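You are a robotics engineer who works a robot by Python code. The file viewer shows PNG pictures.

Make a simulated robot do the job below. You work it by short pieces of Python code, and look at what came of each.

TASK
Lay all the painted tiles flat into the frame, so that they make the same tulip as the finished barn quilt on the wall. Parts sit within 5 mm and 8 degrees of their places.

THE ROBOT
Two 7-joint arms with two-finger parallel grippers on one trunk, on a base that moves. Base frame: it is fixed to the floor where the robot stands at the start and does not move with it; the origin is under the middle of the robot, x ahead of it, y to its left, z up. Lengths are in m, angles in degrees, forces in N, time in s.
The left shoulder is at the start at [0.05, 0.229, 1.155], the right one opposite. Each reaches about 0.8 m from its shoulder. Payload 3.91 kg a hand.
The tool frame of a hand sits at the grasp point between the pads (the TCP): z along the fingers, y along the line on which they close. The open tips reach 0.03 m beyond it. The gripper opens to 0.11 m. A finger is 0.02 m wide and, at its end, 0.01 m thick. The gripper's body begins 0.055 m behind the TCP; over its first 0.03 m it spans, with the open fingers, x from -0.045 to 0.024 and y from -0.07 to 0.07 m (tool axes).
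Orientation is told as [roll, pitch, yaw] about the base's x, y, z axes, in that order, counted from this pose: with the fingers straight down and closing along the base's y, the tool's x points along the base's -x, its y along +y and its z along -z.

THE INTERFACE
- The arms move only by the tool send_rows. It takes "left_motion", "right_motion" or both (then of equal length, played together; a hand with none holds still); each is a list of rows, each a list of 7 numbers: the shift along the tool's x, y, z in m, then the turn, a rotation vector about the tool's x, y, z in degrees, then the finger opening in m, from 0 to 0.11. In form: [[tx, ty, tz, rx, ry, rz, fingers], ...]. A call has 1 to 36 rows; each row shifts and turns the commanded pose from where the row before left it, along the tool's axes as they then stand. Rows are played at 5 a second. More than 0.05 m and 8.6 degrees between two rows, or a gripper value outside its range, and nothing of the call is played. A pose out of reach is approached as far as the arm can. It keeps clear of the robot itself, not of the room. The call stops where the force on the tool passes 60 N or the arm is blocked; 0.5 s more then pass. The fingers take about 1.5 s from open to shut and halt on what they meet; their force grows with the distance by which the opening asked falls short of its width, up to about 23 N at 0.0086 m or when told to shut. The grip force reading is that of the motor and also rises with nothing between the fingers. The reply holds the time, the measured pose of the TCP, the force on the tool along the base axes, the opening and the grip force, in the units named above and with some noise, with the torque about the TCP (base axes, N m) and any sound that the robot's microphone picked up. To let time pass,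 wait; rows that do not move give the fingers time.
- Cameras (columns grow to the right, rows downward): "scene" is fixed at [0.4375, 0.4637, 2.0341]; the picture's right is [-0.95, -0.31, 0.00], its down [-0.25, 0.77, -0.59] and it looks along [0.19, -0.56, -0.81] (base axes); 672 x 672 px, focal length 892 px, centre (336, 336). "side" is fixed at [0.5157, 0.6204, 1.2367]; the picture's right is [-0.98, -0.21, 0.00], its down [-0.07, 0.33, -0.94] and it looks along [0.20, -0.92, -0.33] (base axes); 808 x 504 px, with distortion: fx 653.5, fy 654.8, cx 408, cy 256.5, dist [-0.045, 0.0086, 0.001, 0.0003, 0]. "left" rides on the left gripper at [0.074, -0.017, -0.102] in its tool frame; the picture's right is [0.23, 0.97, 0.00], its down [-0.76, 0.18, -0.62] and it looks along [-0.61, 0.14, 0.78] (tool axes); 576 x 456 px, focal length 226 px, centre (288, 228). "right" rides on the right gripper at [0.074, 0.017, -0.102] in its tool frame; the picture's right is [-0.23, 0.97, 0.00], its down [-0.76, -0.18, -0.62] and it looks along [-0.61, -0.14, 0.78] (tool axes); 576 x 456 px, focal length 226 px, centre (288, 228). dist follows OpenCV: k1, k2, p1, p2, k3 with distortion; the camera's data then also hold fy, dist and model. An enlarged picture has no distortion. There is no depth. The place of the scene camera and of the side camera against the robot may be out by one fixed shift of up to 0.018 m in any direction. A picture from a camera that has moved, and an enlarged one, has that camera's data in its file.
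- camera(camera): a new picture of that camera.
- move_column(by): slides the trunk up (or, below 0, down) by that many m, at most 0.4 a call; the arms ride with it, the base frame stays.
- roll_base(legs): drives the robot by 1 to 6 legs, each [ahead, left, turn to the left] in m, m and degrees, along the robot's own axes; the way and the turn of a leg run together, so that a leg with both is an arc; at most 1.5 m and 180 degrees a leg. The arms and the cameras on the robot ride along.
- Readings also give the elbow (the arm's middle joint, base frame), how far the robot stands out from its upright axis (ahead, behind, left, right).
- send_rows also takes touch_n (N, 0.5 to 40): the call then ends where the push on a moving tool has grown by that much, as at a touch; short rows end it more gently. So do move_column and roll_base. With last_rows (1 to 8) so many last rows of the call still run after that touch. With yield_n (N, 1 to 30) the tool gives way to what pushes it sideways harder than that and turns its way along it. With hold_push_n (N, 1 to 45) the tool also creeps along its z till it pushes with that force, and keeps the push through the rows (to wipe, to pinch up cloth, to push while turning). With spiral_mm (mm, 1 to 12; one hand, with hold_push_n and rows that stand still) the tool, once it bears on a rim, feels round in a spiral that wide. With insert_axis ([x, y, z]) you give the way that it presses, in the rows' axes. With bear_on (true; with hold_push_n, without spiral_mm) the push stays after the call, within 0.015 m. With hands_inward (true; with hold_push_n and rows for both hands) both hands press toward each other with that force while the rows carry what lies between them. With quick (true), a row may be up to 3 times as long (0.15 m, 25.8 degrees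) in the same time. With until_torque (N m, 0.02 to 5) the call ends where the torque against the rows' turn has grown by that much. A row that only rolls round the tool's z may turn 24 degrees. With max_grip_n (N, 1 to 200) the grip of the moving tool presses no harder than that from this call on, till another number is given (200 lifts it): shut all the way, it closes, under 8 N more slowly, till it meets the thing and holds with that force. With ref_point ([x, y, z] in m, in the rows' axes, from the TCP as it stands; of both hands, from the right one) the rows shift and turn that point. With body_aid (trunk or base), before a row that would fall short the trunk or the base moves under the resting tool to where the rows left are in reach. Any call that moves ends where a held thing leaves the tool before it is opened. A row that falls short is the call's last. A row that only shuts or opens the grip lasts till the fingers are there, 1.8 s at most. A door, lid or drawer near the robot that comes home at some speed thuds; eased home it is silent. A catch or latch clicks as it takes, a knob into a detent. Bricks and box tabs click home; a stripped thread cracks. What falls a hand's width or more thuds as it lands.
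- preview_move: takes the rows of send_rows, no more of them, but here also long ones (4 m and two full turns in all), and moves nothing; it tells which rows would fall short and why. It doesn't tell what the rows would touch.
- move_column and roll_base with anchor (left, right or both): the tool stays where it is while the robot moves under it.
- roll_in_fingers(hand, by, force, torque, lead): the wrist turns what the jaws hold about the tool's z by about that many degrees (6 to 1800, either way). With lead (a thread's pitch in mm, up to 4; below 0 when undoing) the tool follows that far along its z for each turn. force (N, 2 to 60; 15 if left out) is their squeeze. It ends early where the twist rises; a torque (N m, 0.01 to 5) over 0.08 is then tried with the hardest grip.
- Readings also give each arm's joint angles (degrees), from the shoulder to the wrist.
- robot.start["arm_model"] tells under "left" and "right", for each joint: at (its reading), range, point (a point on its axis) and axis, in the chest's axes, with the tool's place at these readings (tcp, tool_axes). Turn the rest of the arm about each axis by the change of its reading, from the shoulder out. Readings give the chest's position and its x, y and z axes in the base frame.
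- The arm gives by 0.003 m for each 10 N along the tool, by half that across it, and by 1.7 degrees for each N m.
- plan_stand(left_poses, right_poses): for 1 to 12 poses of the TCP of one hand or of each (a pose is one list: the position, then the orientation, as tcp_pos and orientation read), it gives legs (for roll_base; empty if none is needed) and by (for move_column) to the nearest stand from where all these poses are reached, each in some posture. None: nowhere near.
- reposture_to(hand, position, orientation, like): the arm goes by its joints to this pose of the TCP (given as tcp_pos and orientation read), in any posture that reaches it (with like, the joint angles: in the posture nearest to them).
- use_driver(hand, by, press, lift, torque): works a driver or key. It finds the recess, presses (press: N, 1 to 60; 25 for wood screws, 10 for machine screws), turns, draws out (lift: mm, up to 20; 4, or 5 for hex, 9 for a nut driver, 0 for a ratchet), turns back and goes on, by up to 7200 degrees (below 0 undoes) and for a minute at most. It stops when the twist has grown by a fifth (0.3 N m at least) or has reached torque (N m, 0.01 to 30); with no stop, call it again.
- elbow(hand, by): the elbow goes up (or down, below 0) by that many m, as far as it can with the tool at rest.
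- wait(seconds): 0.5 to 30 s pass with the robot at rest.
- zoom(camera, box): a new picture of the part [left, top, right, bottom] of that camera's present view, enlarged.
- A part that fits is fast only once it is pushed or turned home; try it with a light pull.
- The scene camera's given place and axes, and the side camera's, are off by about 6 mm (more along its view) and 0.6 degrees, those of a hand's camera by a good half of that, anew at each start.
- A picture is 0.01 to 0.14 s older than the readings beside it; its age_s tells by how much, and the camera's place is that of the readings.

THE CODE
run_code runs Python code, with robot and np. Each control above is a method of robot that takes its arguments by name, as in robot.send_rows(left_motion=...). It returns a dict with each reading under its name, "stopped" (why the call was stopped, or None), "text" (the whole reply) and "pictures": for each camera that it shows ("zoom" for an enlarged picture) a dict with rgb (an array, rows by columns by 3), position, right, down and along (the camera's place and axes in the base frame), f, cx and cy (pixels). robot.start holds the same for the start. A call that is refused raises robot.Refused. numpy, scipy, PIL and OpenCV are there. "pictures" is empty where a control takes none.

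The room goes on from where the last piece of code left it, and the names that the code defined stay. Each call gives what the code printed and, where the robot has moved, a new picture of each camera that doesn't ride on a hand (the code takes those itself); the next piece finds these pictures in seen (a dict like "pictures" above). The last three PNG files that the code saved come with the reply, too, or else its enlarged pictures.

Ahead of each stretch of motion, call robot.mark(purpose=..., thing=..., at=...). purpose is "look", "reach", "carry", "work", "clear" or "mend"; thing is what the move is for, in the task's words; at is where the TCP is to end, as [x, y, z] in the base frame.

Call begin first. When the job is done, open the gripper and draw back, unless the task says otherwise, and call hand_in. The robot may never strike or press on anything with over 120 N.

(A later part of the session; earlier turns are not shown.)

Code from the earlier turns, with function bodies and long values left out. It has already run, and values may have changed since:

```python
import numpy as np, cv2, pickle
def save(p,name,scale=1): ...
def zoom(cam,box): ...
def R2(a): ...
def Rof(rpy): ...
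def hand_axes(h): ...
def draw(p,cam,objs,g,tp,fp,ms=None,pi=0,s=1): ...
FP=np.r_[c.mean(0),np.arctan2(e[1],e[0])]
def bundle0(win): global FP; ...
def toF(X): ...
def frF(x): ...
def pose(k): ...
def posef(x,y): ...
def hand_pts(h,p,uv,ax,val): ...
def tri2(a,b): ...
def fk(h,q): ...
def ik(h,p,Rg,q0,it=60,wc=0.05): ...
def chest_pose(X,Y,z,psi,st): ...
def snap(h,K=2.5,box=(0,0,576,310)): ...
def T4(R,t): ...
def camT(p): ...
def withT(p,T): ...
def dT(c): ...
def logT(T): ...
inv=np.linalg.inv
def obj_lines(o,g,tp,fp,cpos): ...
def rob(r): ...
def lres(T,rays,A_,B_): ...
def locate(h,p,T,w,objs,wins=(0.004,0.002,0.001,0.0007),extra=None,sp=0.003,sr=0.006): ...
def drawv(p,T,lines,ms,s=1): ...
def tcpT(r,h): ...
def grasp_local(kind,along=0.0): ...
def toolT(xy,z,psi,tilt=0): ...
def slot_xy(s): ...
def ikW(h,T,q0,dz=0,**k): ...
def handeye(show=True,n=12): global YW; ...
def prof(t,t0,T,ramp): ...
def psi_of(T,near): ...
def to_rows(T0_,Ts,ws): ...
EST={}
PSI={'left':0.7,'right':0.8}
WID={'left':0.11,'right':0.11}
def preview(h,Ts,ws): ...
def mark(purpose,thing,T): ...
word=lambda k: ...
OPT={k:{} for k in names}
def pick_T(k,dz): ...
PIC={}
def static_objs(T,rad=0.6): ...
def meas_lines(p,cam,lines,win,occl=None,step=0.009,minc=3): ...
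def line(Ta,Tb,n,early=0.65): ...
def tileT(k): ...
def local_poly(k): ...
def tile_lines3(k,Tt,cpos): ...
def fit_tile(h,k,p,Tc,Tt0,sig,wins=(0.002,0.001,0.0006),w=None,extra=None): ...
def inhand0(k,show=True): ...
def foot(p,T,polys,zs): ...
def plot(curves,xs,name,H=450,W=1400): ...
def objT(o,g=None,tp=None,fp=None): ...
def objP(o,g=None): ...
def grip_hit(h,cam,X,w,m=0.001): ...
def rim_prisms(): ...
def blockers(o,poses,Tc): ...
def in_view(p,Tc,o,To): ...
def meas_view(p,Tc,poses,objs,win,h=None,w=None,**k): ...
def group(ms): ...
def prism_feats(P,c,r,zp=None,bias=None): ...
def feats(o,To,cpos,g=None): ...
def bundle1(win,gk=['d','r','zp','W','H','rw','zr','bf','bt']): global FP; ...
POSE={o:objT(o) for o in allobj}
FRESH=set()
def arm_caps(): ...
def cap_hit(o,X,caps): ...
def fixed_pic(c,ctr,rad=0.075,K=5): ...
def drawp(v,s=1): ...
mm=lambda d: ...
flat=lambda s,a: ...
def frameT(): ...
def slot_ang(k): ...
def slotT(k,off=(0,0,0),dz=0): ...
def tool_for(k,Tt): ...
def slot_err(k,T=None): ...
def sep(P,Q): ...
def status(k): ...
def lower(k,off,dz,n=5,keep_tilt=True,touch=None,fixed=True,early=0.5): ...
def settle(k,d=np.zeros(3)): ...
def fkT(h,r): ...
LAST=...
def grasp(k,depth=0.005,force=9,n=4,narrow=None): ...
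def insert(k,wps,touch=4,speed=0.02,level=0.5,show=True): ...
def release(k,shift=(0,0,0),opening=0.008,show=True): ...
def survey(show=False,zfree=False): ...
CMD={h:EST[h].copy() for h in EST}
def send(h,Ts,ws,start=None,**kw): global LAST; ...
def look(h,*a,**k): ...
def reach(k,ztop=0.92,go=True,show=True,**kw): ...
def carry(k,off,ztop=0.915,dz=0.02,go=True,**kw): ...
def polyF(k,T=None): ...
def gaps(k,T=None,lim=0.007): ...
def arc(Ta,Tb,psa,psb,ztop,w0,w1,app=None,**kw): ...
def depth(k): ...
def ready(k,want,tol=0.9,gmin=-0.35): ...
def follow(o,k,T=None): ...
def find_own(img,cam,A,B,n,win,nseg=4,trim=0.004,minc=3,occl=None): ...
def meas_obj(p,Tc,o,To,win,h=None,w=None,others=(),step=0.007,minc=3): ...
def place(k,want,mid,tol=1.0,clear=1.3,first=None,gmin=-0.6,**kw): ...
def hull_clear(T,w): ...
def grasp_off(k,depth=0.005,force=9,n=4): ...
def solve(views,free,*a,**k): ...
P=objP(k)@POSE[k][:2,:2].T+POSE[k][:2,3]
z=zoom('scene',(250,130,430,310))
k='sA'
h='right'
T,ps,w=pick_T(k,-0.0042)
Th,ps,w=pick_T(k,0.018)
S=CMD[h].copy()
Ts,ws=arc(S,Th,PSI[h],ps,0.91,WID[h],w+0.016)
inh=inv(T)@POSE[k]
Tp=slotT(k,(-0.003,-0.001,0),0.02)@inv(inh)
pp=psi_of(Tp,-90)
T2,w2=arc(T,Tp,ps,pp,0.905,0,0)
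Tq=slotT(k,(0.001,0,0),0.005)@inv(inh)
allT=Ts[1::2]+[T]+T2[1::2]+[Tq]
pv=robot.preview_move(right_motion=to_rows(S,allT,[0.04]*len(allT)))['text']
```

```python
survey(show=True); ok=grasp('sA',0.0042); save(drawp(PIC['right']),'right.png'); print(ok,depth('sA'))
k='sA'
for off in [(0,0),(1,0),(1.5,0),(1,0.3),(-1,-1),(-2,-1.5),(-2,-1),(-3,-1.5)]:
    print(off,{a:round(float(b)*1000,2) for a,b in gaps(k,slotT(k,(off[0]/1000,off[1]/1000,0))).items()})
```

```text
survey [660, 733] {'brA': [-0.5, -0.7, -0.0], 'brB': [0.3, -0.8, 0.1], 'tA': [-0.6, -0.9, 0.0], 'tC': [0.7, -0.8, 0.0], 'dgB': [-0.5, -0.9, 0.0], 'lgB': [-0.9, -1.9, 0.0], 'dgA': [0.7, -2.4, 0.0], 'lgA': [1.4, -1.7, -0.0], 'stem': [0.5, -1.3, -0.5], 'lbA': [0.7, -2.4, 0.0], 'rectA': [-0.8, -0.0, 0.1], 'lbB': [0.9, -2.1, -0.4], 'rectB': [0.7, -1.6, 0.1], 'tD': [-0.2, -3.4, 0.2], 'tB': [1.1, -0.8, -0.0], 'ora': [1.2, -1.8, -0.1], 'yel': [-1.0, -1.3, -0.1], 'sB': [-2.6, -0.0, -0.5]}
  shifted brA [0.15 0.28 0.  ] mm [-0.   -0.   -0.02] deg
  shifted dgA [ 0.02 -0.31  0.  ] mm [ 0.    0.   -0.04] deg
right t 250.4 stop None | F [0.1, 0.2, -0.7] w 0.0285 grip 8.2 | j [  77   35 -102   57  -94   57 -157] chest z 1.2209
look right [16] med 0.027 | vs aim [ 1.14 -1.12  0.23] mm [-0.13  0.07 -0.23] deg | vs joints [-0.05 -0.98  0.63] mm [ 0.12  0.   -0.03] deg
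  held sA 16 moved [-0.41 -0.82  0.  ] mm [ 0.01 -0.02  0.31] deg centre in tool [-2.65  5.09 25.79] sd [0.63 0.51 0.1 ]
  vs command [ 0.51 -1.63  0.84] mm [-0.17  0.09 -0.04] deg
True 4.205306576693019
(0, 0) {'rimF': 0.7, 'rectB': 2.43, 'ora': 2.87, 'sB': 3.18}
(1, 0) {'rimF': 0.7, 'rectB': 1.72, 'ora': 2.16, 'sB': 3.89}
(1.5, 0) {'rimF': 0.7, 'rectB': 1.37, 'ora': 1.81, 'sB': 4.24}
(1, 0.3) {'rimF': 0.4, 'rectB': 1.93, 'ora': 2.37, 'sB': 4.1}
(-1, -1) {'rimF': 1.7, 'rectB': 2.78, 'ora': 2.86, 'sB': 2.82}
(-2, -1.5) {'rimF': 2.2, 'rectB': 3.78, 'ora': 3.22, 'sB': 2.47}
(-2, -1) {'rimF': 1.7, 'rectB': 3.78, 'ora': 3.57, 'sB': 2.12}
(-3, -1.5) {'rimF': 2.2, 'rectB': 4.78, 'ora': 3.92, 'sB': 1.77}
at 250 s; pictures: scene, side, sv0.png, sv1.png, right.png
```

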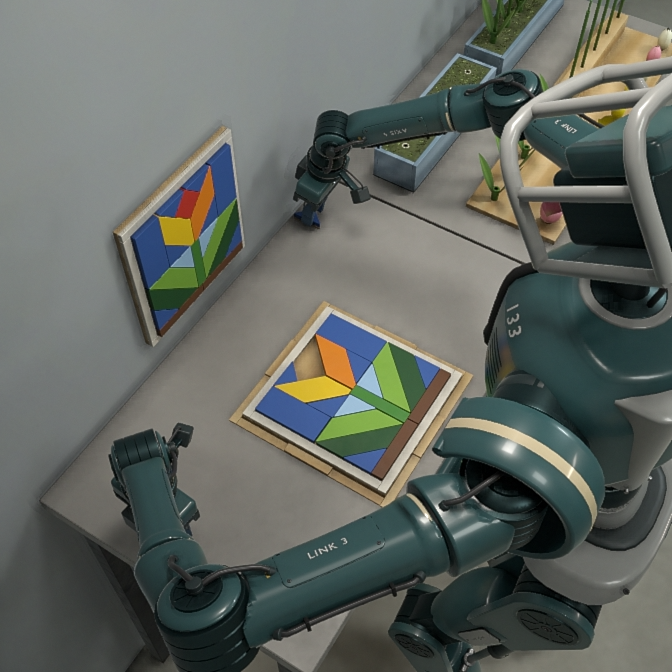

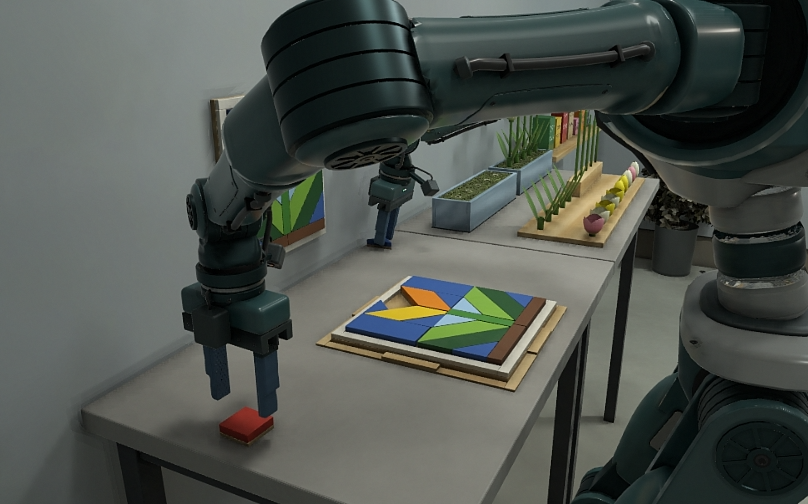

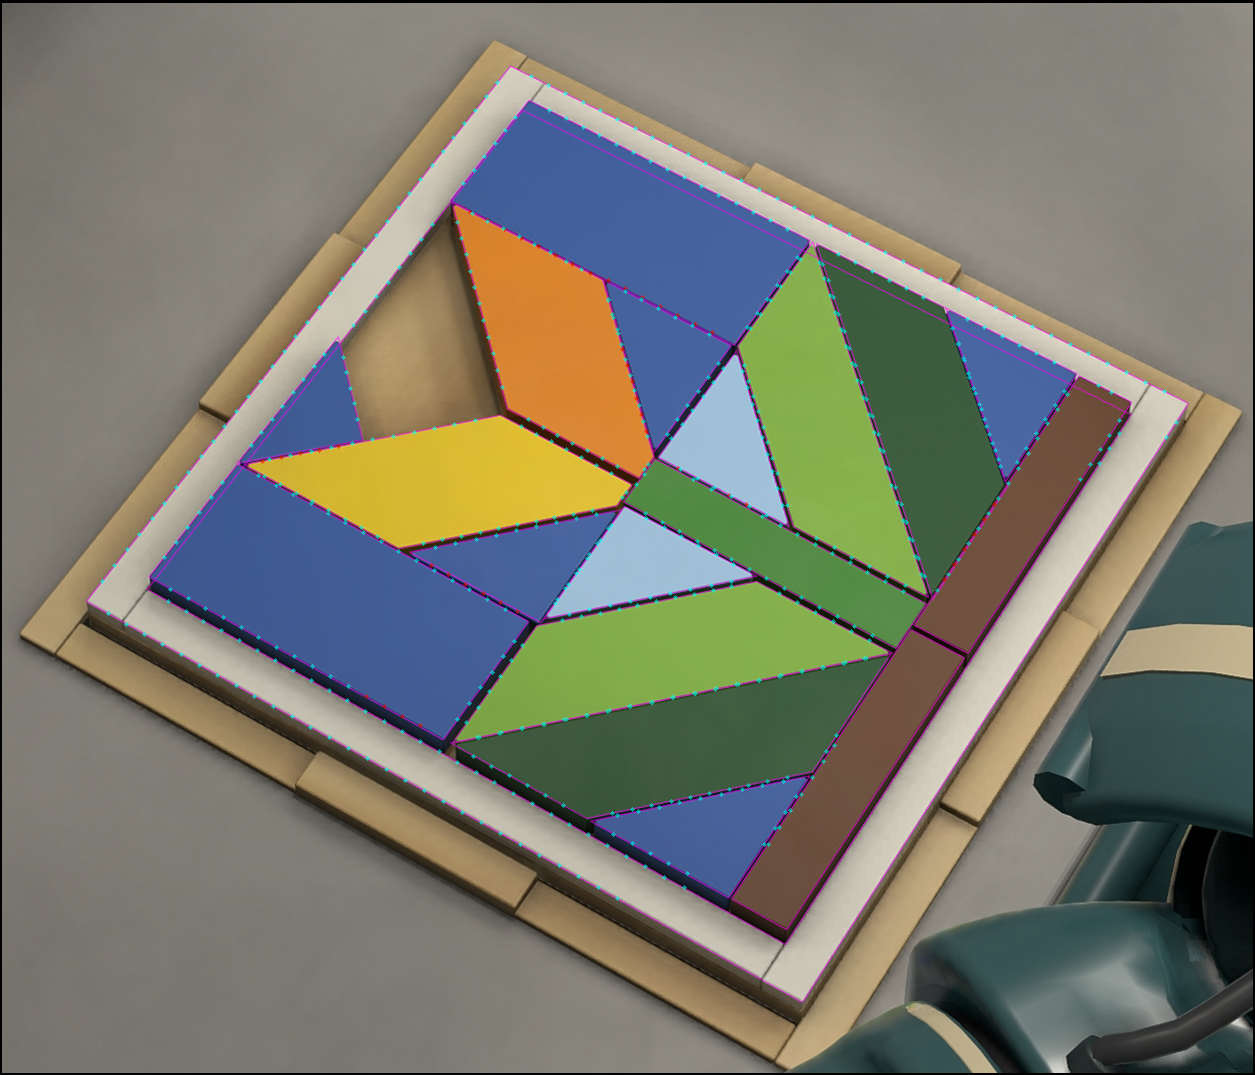

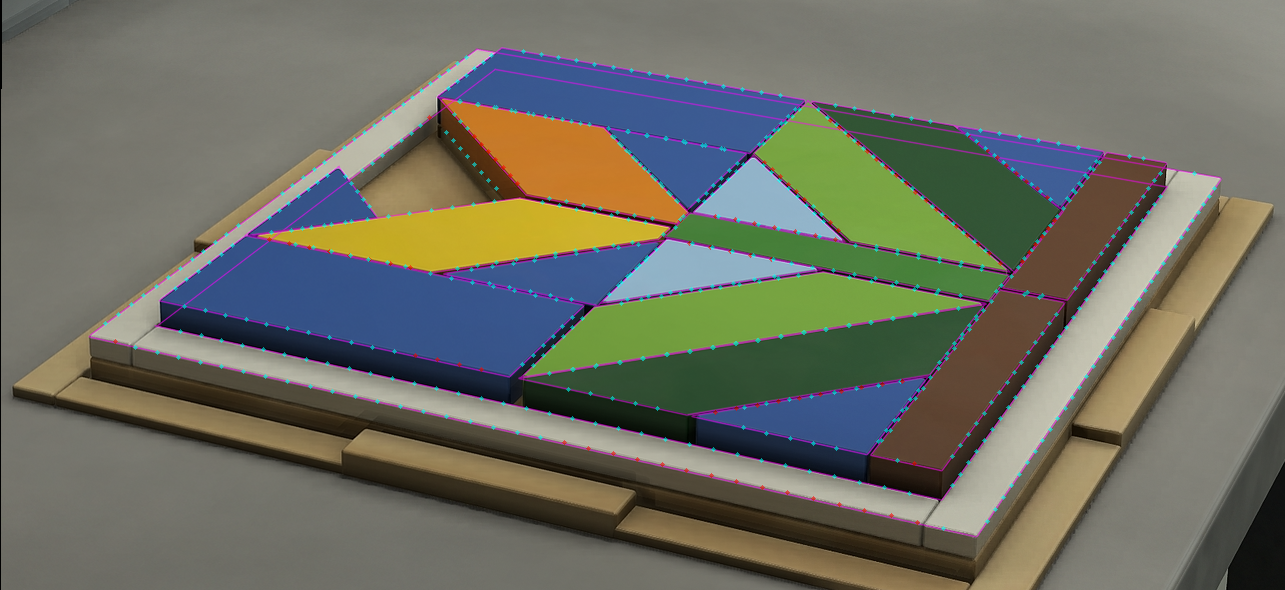

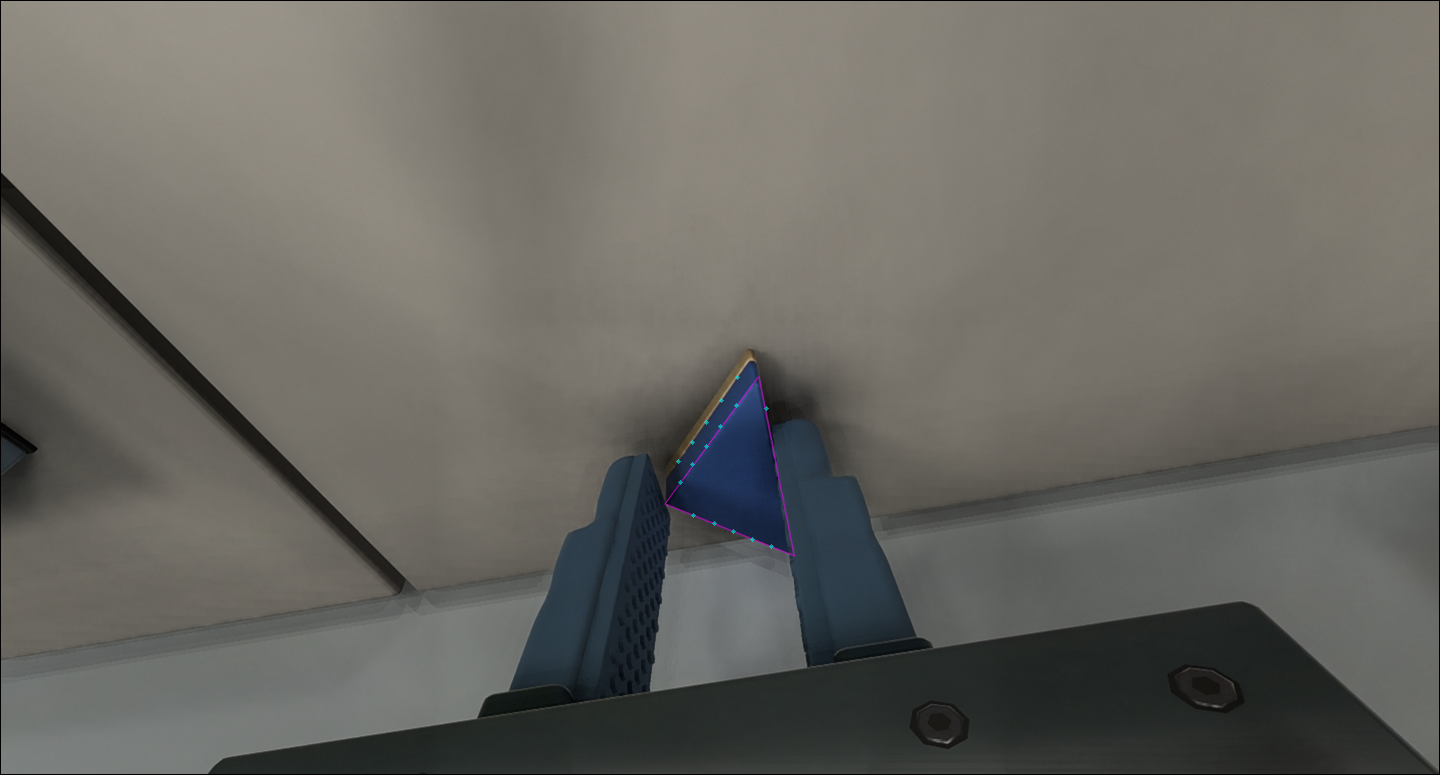

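```python
carry('sA',(-1.3,-2.2),ztop=0.905,app=(1.5,1.5))
```

```text
carry sA 20 every row is in reach
right t 254.6 stop None | F [0.1, -0.3, 0.1] w 0.0286 grip 7.7 | j [  80   10 -103   82 -101   86  -15] chest z 1.2174
look right [399, 222, 285] med 0.066 | vs aim [-0.72 -0.75  0.43] mm [ 0.05  0.22 -0.24] deg | vs joints [-0.22 -0.7   0.28] mm [ 0.05 -0.08 -0.05] deg
  held sA 16 slip [-0.08 -0.15 -0.14] mm [-0.04  0.09 -0.1 ] deg centre in tool [-2.55  4.94 25.91] sd [0.13 0.08 0.11]
  vs command [-0.72 -0.75  0.43] mm [ 0.05  0.22 -0.24] deg
   sA off slot [-0.7  -3.24] deg 0.11 height 19.38..19.69 gaps {'rimF': 3.88, 'rectB': 2.39, 'ora': 1.15, 'sB': 4.49}
at 255 s; pictures: scene, side, right.png
```

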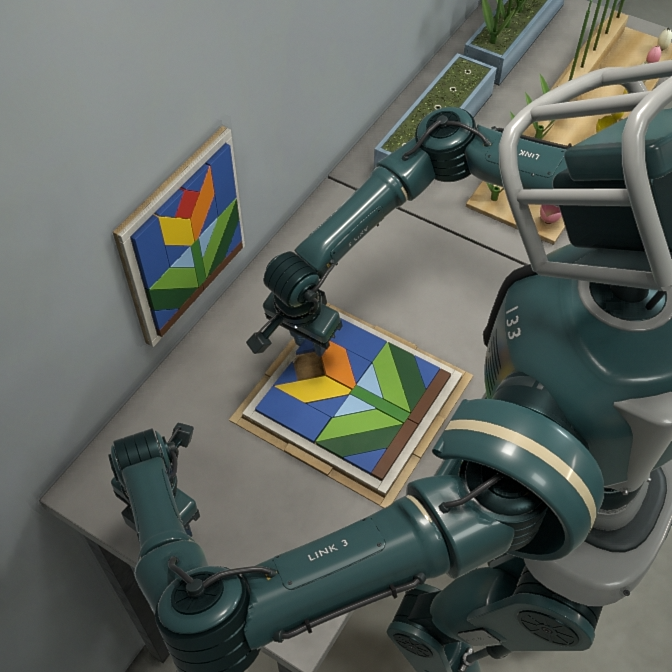

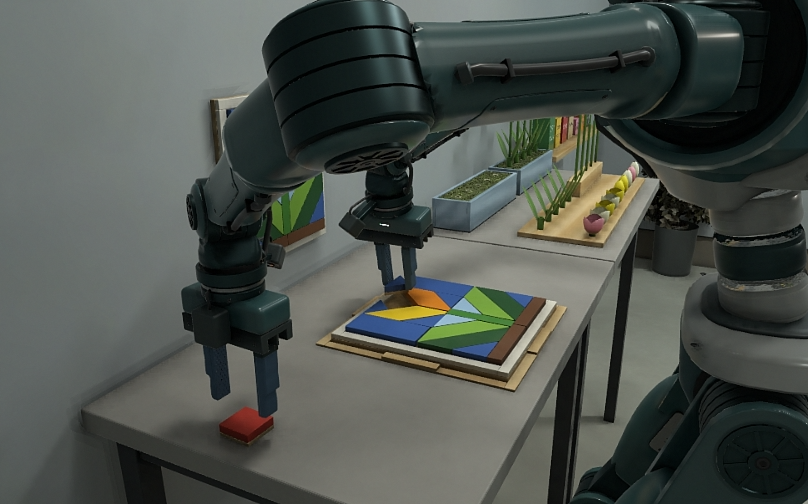

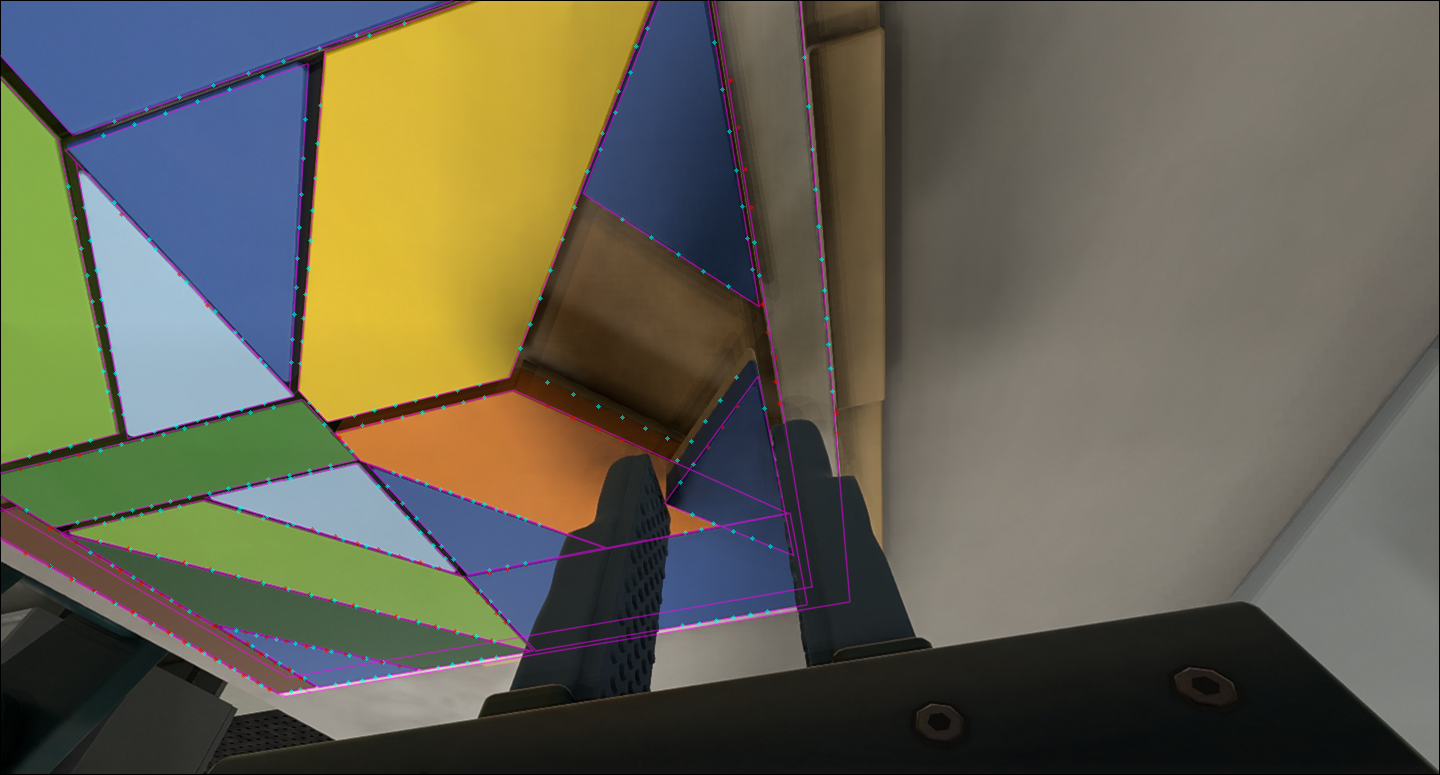

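```python
insert('sA',[(-0.4,-2.0,0,13),(0.7,-0.9,0,7.5),(1.3,-0.4,0,6.6)],level=0.8)
e,z,t=slot_err('sA'); g=gaps('sA')
if np.linalg.norm(e[:2]*1000-[1.2,-0.4])<1.2 and g['rimF']>0.0003 and min(g.values())>0 and z<0.0075 and not LAST['stopped']: release('sA',opening=0.0065)
```

```text
right t 255.9 stop None | F [0.2, 0.4, -0.6] w 0.0286 grip 8.1 | j [  78    9 -104   80 -102   85  -15] chest z 1.2174
look right [379, 228, 297] med 0.100 | vs aim [0.97 1.01 0.1 ] mm [-0.07 -0.23  0.35] deg | vs joints [-0.13  0.05  0.51] mm [ 0.05 -0.16 -0.14] deg
  held sA 15 slip [ 0.06 -0.06 -0.07] mm [-0.03  0.05 -0.07] deg centre in tool [-2.59  4.88 25.99] sd [0.14 0.09 0.12]
  vs command [0.45 0.39 0.44] mm [-0.03 -0.06  0.16] deg
   sA off slot [0.58 0.53] deg -0.40 height 6.23..6.35 gaps {'rimF': -0.03, 'rectB': 2.44, 'ora': 2.86, 'sB': 4.38}
at 256 s; pictures: scene, side, right.png
```

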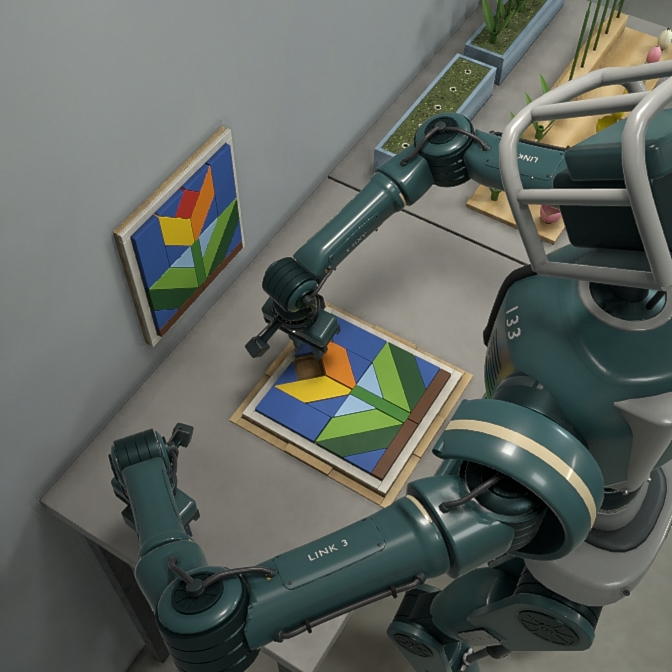

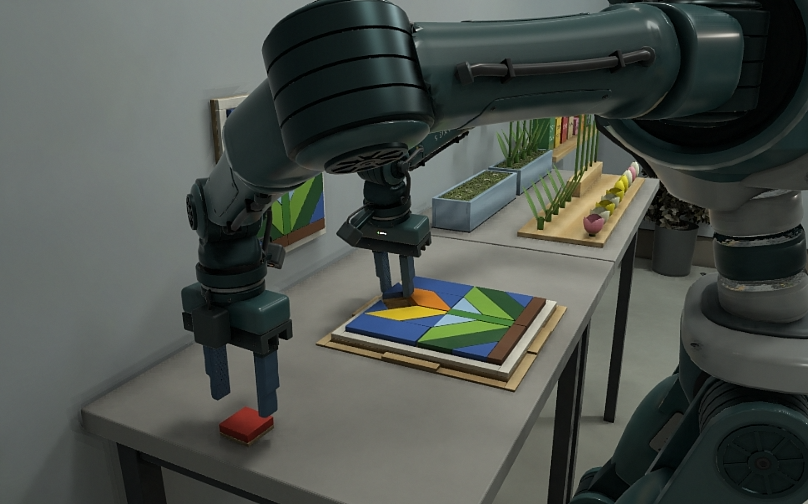

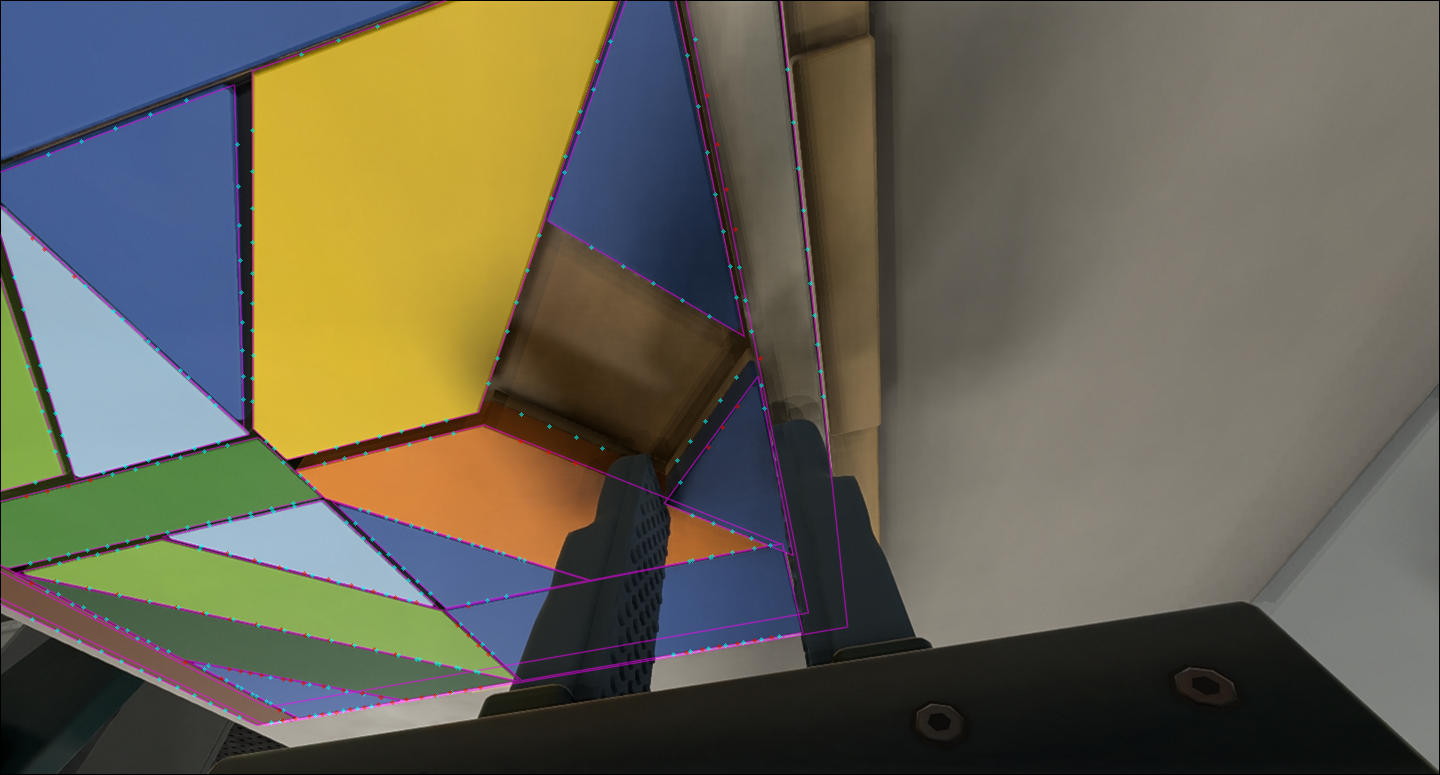

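```python
release('sA',(0.7,-1.0,0),opening=0.0065)
```

```text
right t 257.1 stop None | F [0.2, -0.3, -0.7] w 0.0375 grip 0.1 | j [  78    9 -104   80 -102   85  -15] chest z 1.2174
look right [386, 230, 306] med 0.091 | vs aim [-0.33 -0.45  0.09] mm [-0.07  0.05  0.02] deg | vs joints [-0.82 -0.05  0.82] mm [ 0.02 -0.15 -0.12] deg
  shifted tB [-0.35 -0.02  0.  ] mm [ 0.    0.   -0.02] deg
  shifted ora [-0.36  0.67 -0.  ] mm [ 0.   -0.   -0.26] deg
  shifted sA [ 0.35 -1.45  0.  ] mm [-0.    0.   -0.23] deg
  vs command [ 0.03 -0.14  0.45] mm [-0.09  0.01  0.14] deg
   sA off slot [ 1.27 -1.42] deg -0.64 height 0.01..0.02 gaps {'rimF': 1.79, 'rectB': 0.54, 'ora': 0.41, 'sB': 4.38}
at 257 s; pictures: scene, side, right.png
```

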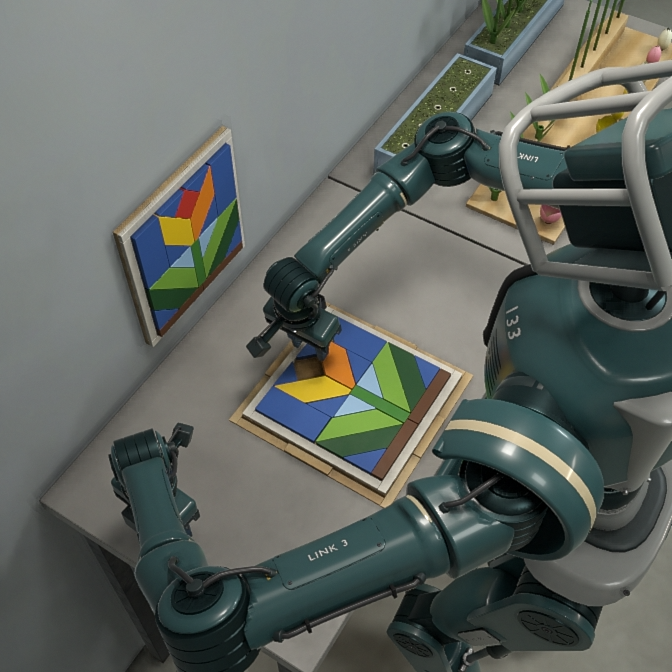

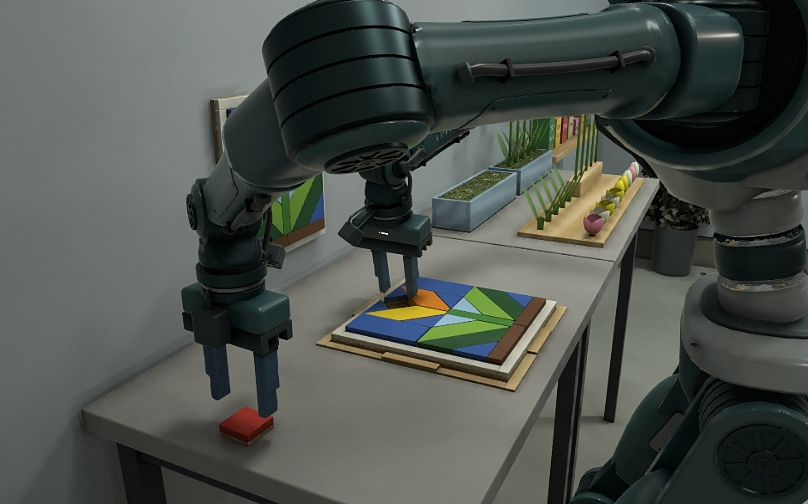

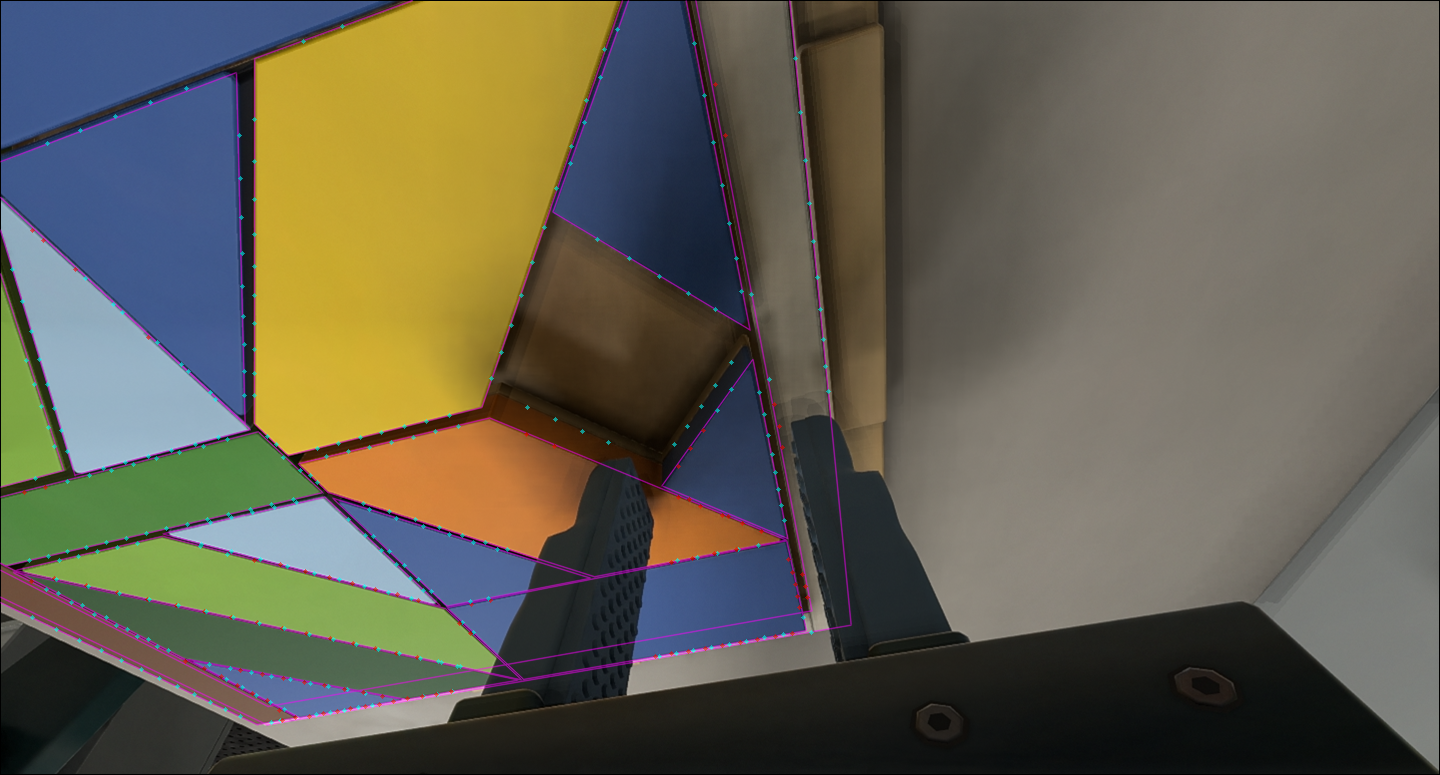

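```python
h='right'; T=toolT(frF([0.28,0.03])[0],0.97,-90); S=CMD[h].copy(); Ts,ws=arc(S,T,PSI[h],-90,0.97,WID[h],0.08,tl=1.2,tail=0.1)
print([round(hull_clear(a,b)*1000) for a,b in zip(Ts,ws)]); pv=robot.preview_move(right_motion=to_rows(S,Ts,ws))['text']; print(pv)
if pv.startswith('every row'): mark('clear',word('sA'),T); send(h,Ts,ws,S)
FRESH.update(['sA','ora']); survey(show=True)
from scipy.optimize import minimize
k='red'; f=lambda x:-min(gaps(k,slotT(k,(x[0]/1000,x[1]/1000,np.radians(x[2])))).values())*1000
r=minimize(f,[0,-1,0],method='Nelder-Mead'); print(r.x,r.fun)
for off in [(0,0),(0,-1),(-0.5,-1),(-1,-1),(-0.5,-1.5),(-1,-1.5)]:
    print(off,{a:round(float(b)*1000,2) for a,b in gaps(k,slotT(k,(off[0]/1000,off[1]/1000,0))).items()})
```

```text
[125, 125, 126, 131, 140, 150, 161, 178, 202, 212, 216, 216]
every row is in reach
right t 260.0 stop None | F [0.0, 0.4, -0.4] w 0.0804 grip 0.1 | j [ 85  68 -98 120 -98  80 -37] chest z 1.2233
survey [669, 740] {'brA': [-0.6, -0.7, -0.0], 'brB': [0.3, -0.8, 0.1], 'tA': [-0.6, -0.9, 0.0], 'tC': [0.7, -0.8, 0.0], 'dgB': [-0.4, -0.9, 0.0], 'lgB': [-0.9, -1.9, 0.0], 'dgA': [0.8, -2.4, 0.1], 'lgA': [1.4, -1.7, -0.0], 'stem': [0.4, -1.3, -0.3], 'lbA': [0.7, -2.4, -0.0], 'rectA': [-0.8, -0.0, 0.0], 'lbB': [0.9, -2.1, -0.4], 'rectB': [0.7, -1.7, 0.0], 'tD': [-0.3, -3.3, 0.3], 'tB': [1.1, -1.5, -0.1], 'ora': [0.9, -1.2, -0.5], 'yel': [-1.1, -1.2, -0.1], 'sB': [-2.6, -0.0, -0.5], 'sA': [2.3, -1.3, -0.6]}
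  shifted sA [ 1.01 -0.03  0.  ] mm [ 0.   -0.    0.01] deg
[ 4.53849949e-04 -6.54890928e-01  4.96760005e-04] -1.4998656757270468
(0, 0) {'rimF': 0.84, 'ora': 1.97, 'yel': 2.31, 'sB': 2.33, 'sA': 1.26}
(0, -1) {'rimF': 1.84, 'ora': 1.26, 'yel': 1.6, 'sB': 3.04, 'sA': 1.96}
(-0.5, -1) {'rimF': 1.84, 'ora': 1.61, 'yel': 1.25, 'sB': 2.68, 'sA': 2.32}
(-1, -1) {'rimF': 1.84, 'ora': 1.96, 'yel': 0.89, 'sB': 2.33, 'sA': 2.68}
(-0.5, -1.5) {'rimF': 2.34, 'ora': 1.26, 'yel': 0.89, 'sB': 3.04, 'sA': 2.67}
(-1, -1.5) {'rimF': 2.34, 'ora': 1.61, 'yel': 0.54, 'sB': 2.68, 'sA': 3.03}
at 260 s; pictures: scene, side, sv0.png, sv1.png
```

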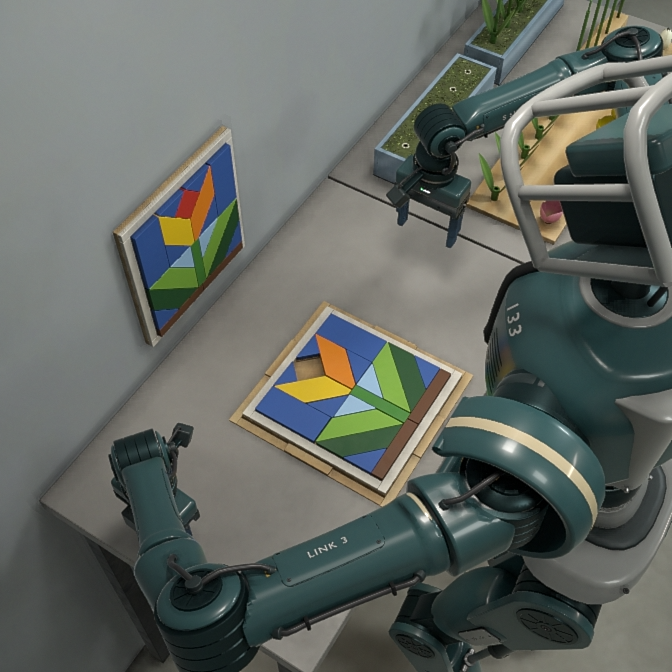

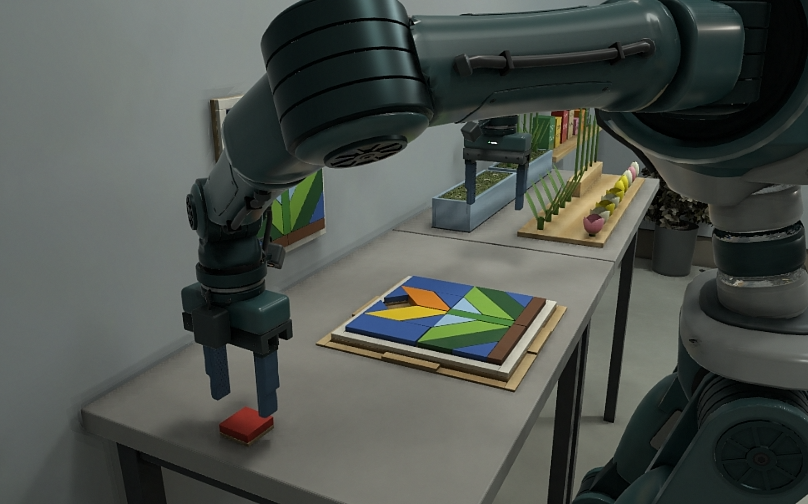

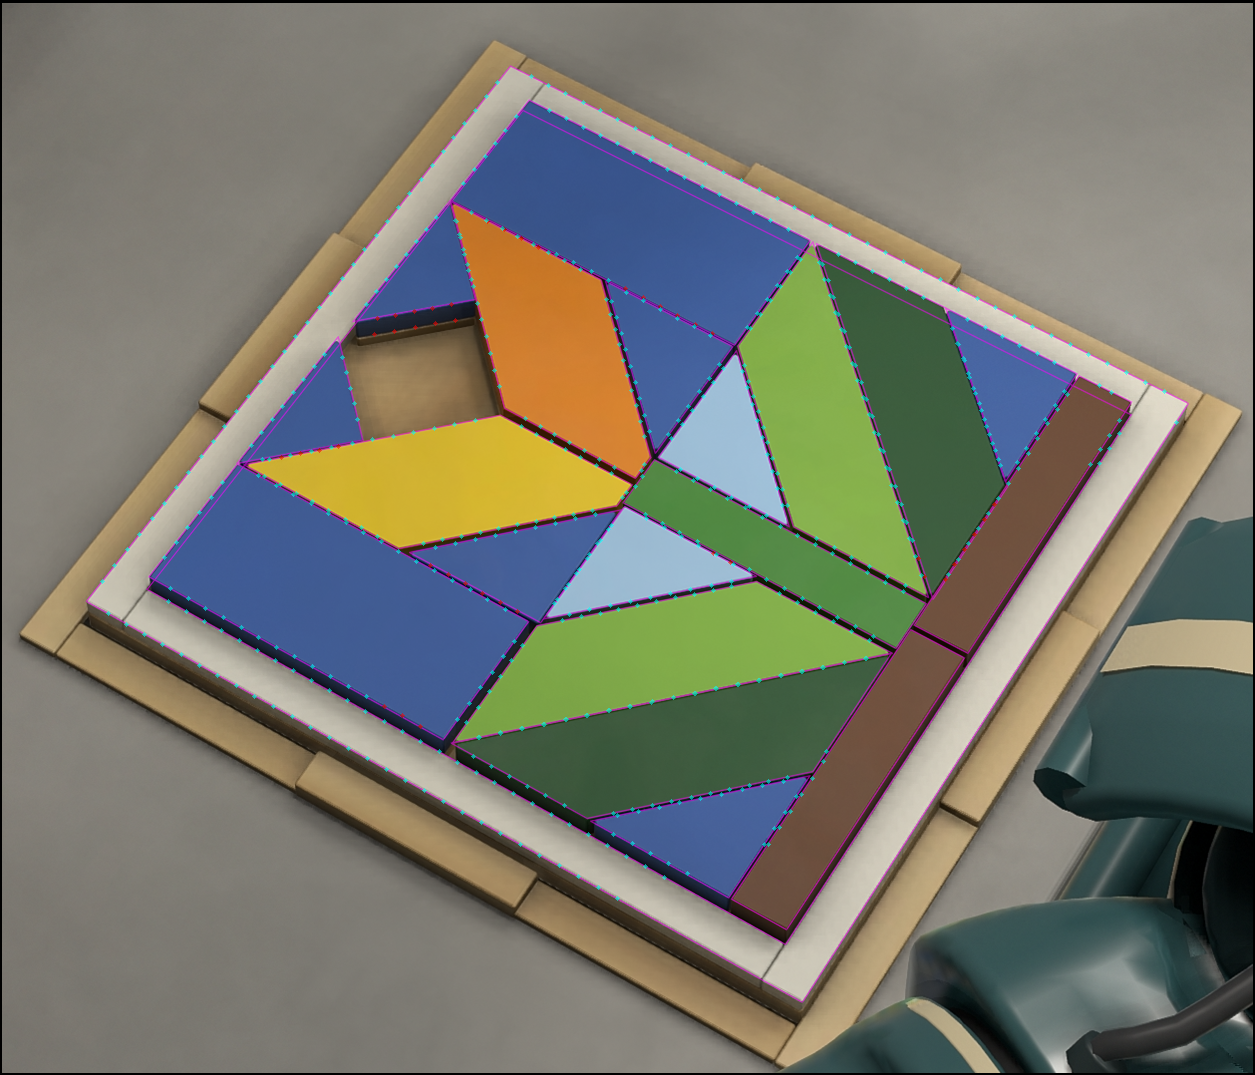

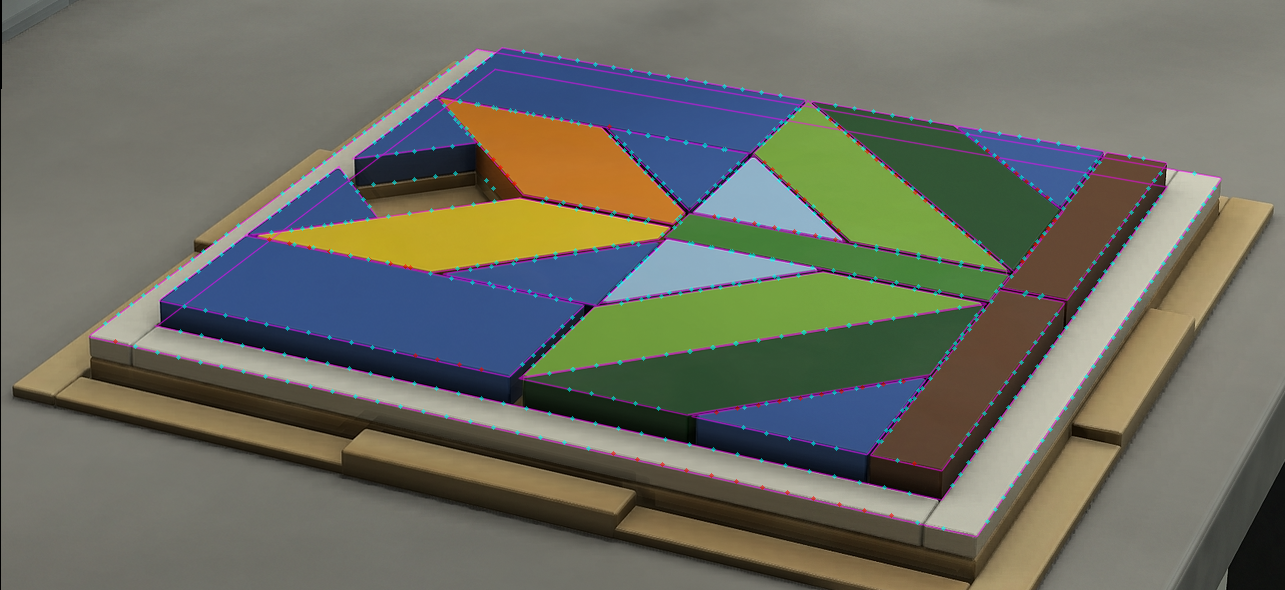

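```python
look('left',show=False); print('tile in tool',((inv(EST['left'])@POSE['red'])[:3,3]*1000).round(1))
if grasp('red',0.0044): carry('red',(-0.6,-0.5),ztop=0.905,dz=0.019)
```

```text
look left [25] med 0.026 | vs aim [ 0.64 -0.15  0.37] mm [ 0.04 -0.05  0.14] deg | vs joints [0.28 0.5  0.89] mm [ 0.02 -0.15 -0.02] deg
  vs command [ 0.26 -0.35 -1.54] mm [ 0.26 -0.34  0.11] deg
tile in tool [ 0.2  0.7 50. ]
left t 262.6 stop None | F [-0.7, 0.1, 0.4] w 0.0413 grip 9.0 | j [  86   57 -116   92  -94   60  -58] chest z 1.2233
look left [15] med 0.026 | vs aim [1.29 0.54 1.29] mm [-0.2  -0.13  0.05] deg | vs joints [0.8  0.03 0.77] mm [ 0.05 -0.11  0.  ] deg
  held red 15 moved [ 0.3  -0.29 -0.01] mm [-0.   -0.   -0.07] deg centre in tool [-0.82 -0.63 24.32] sd [1.46 1.46 0.1 ]
  vs command [1.38 0.18 0.07] mm [ 0.   -0.4   0.13] deg
carry red 15 every row is in reach
left t 266.0 stop None | F [0.7, -0.9, 0.3] w 0.0412 grip 9.1 | j [  85    9 -109   85  -93   70   31] chest z 1.2174
look left [408, 45, 295] med 0.044 | vs aim [-0.36 -0.13 -0.86] mm [-0.19 -0.2   0.21] deg | vs joints [-0.32  0.99 -0.68] mm [ 0.07  0.05 -0.03] deg
  held red 18 slip [-0.45 -0.32 -0.27] mm [0.03 0.13 0.  ] deg centre in tool [-0.91 -0.09 24.59] sd [0.09 0.1  0.06]
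  shifted brB [ 0.01 -0.44 -0.  ] mm [-0.   -0.    0.07] deg
  shifted tC [ 0.42 -0.03 -0.  ] mm [-0.   -0.   -0.03] deg
  shifted tD [-0.29 -0.09  0.  ] mm [0.   0.   0.02] deg
  shifted sA [-0.11 -0.69  0.  ] mm [-0.  -0.   0.1] deg
  vs command [-0.36 -0.13 -0.86] mm [-0.19 -0.2   0.21] deg
   red off slot [-0.69 -1.06] deg -0.19 height 19.39..19.80 gaps {'rimF': 1.91, 'ora': 1.67, 'yel': 1.14, 'sB': 2.97, 'sA': 2.11}
at 266 s; pictures: scene, side, left.png
```

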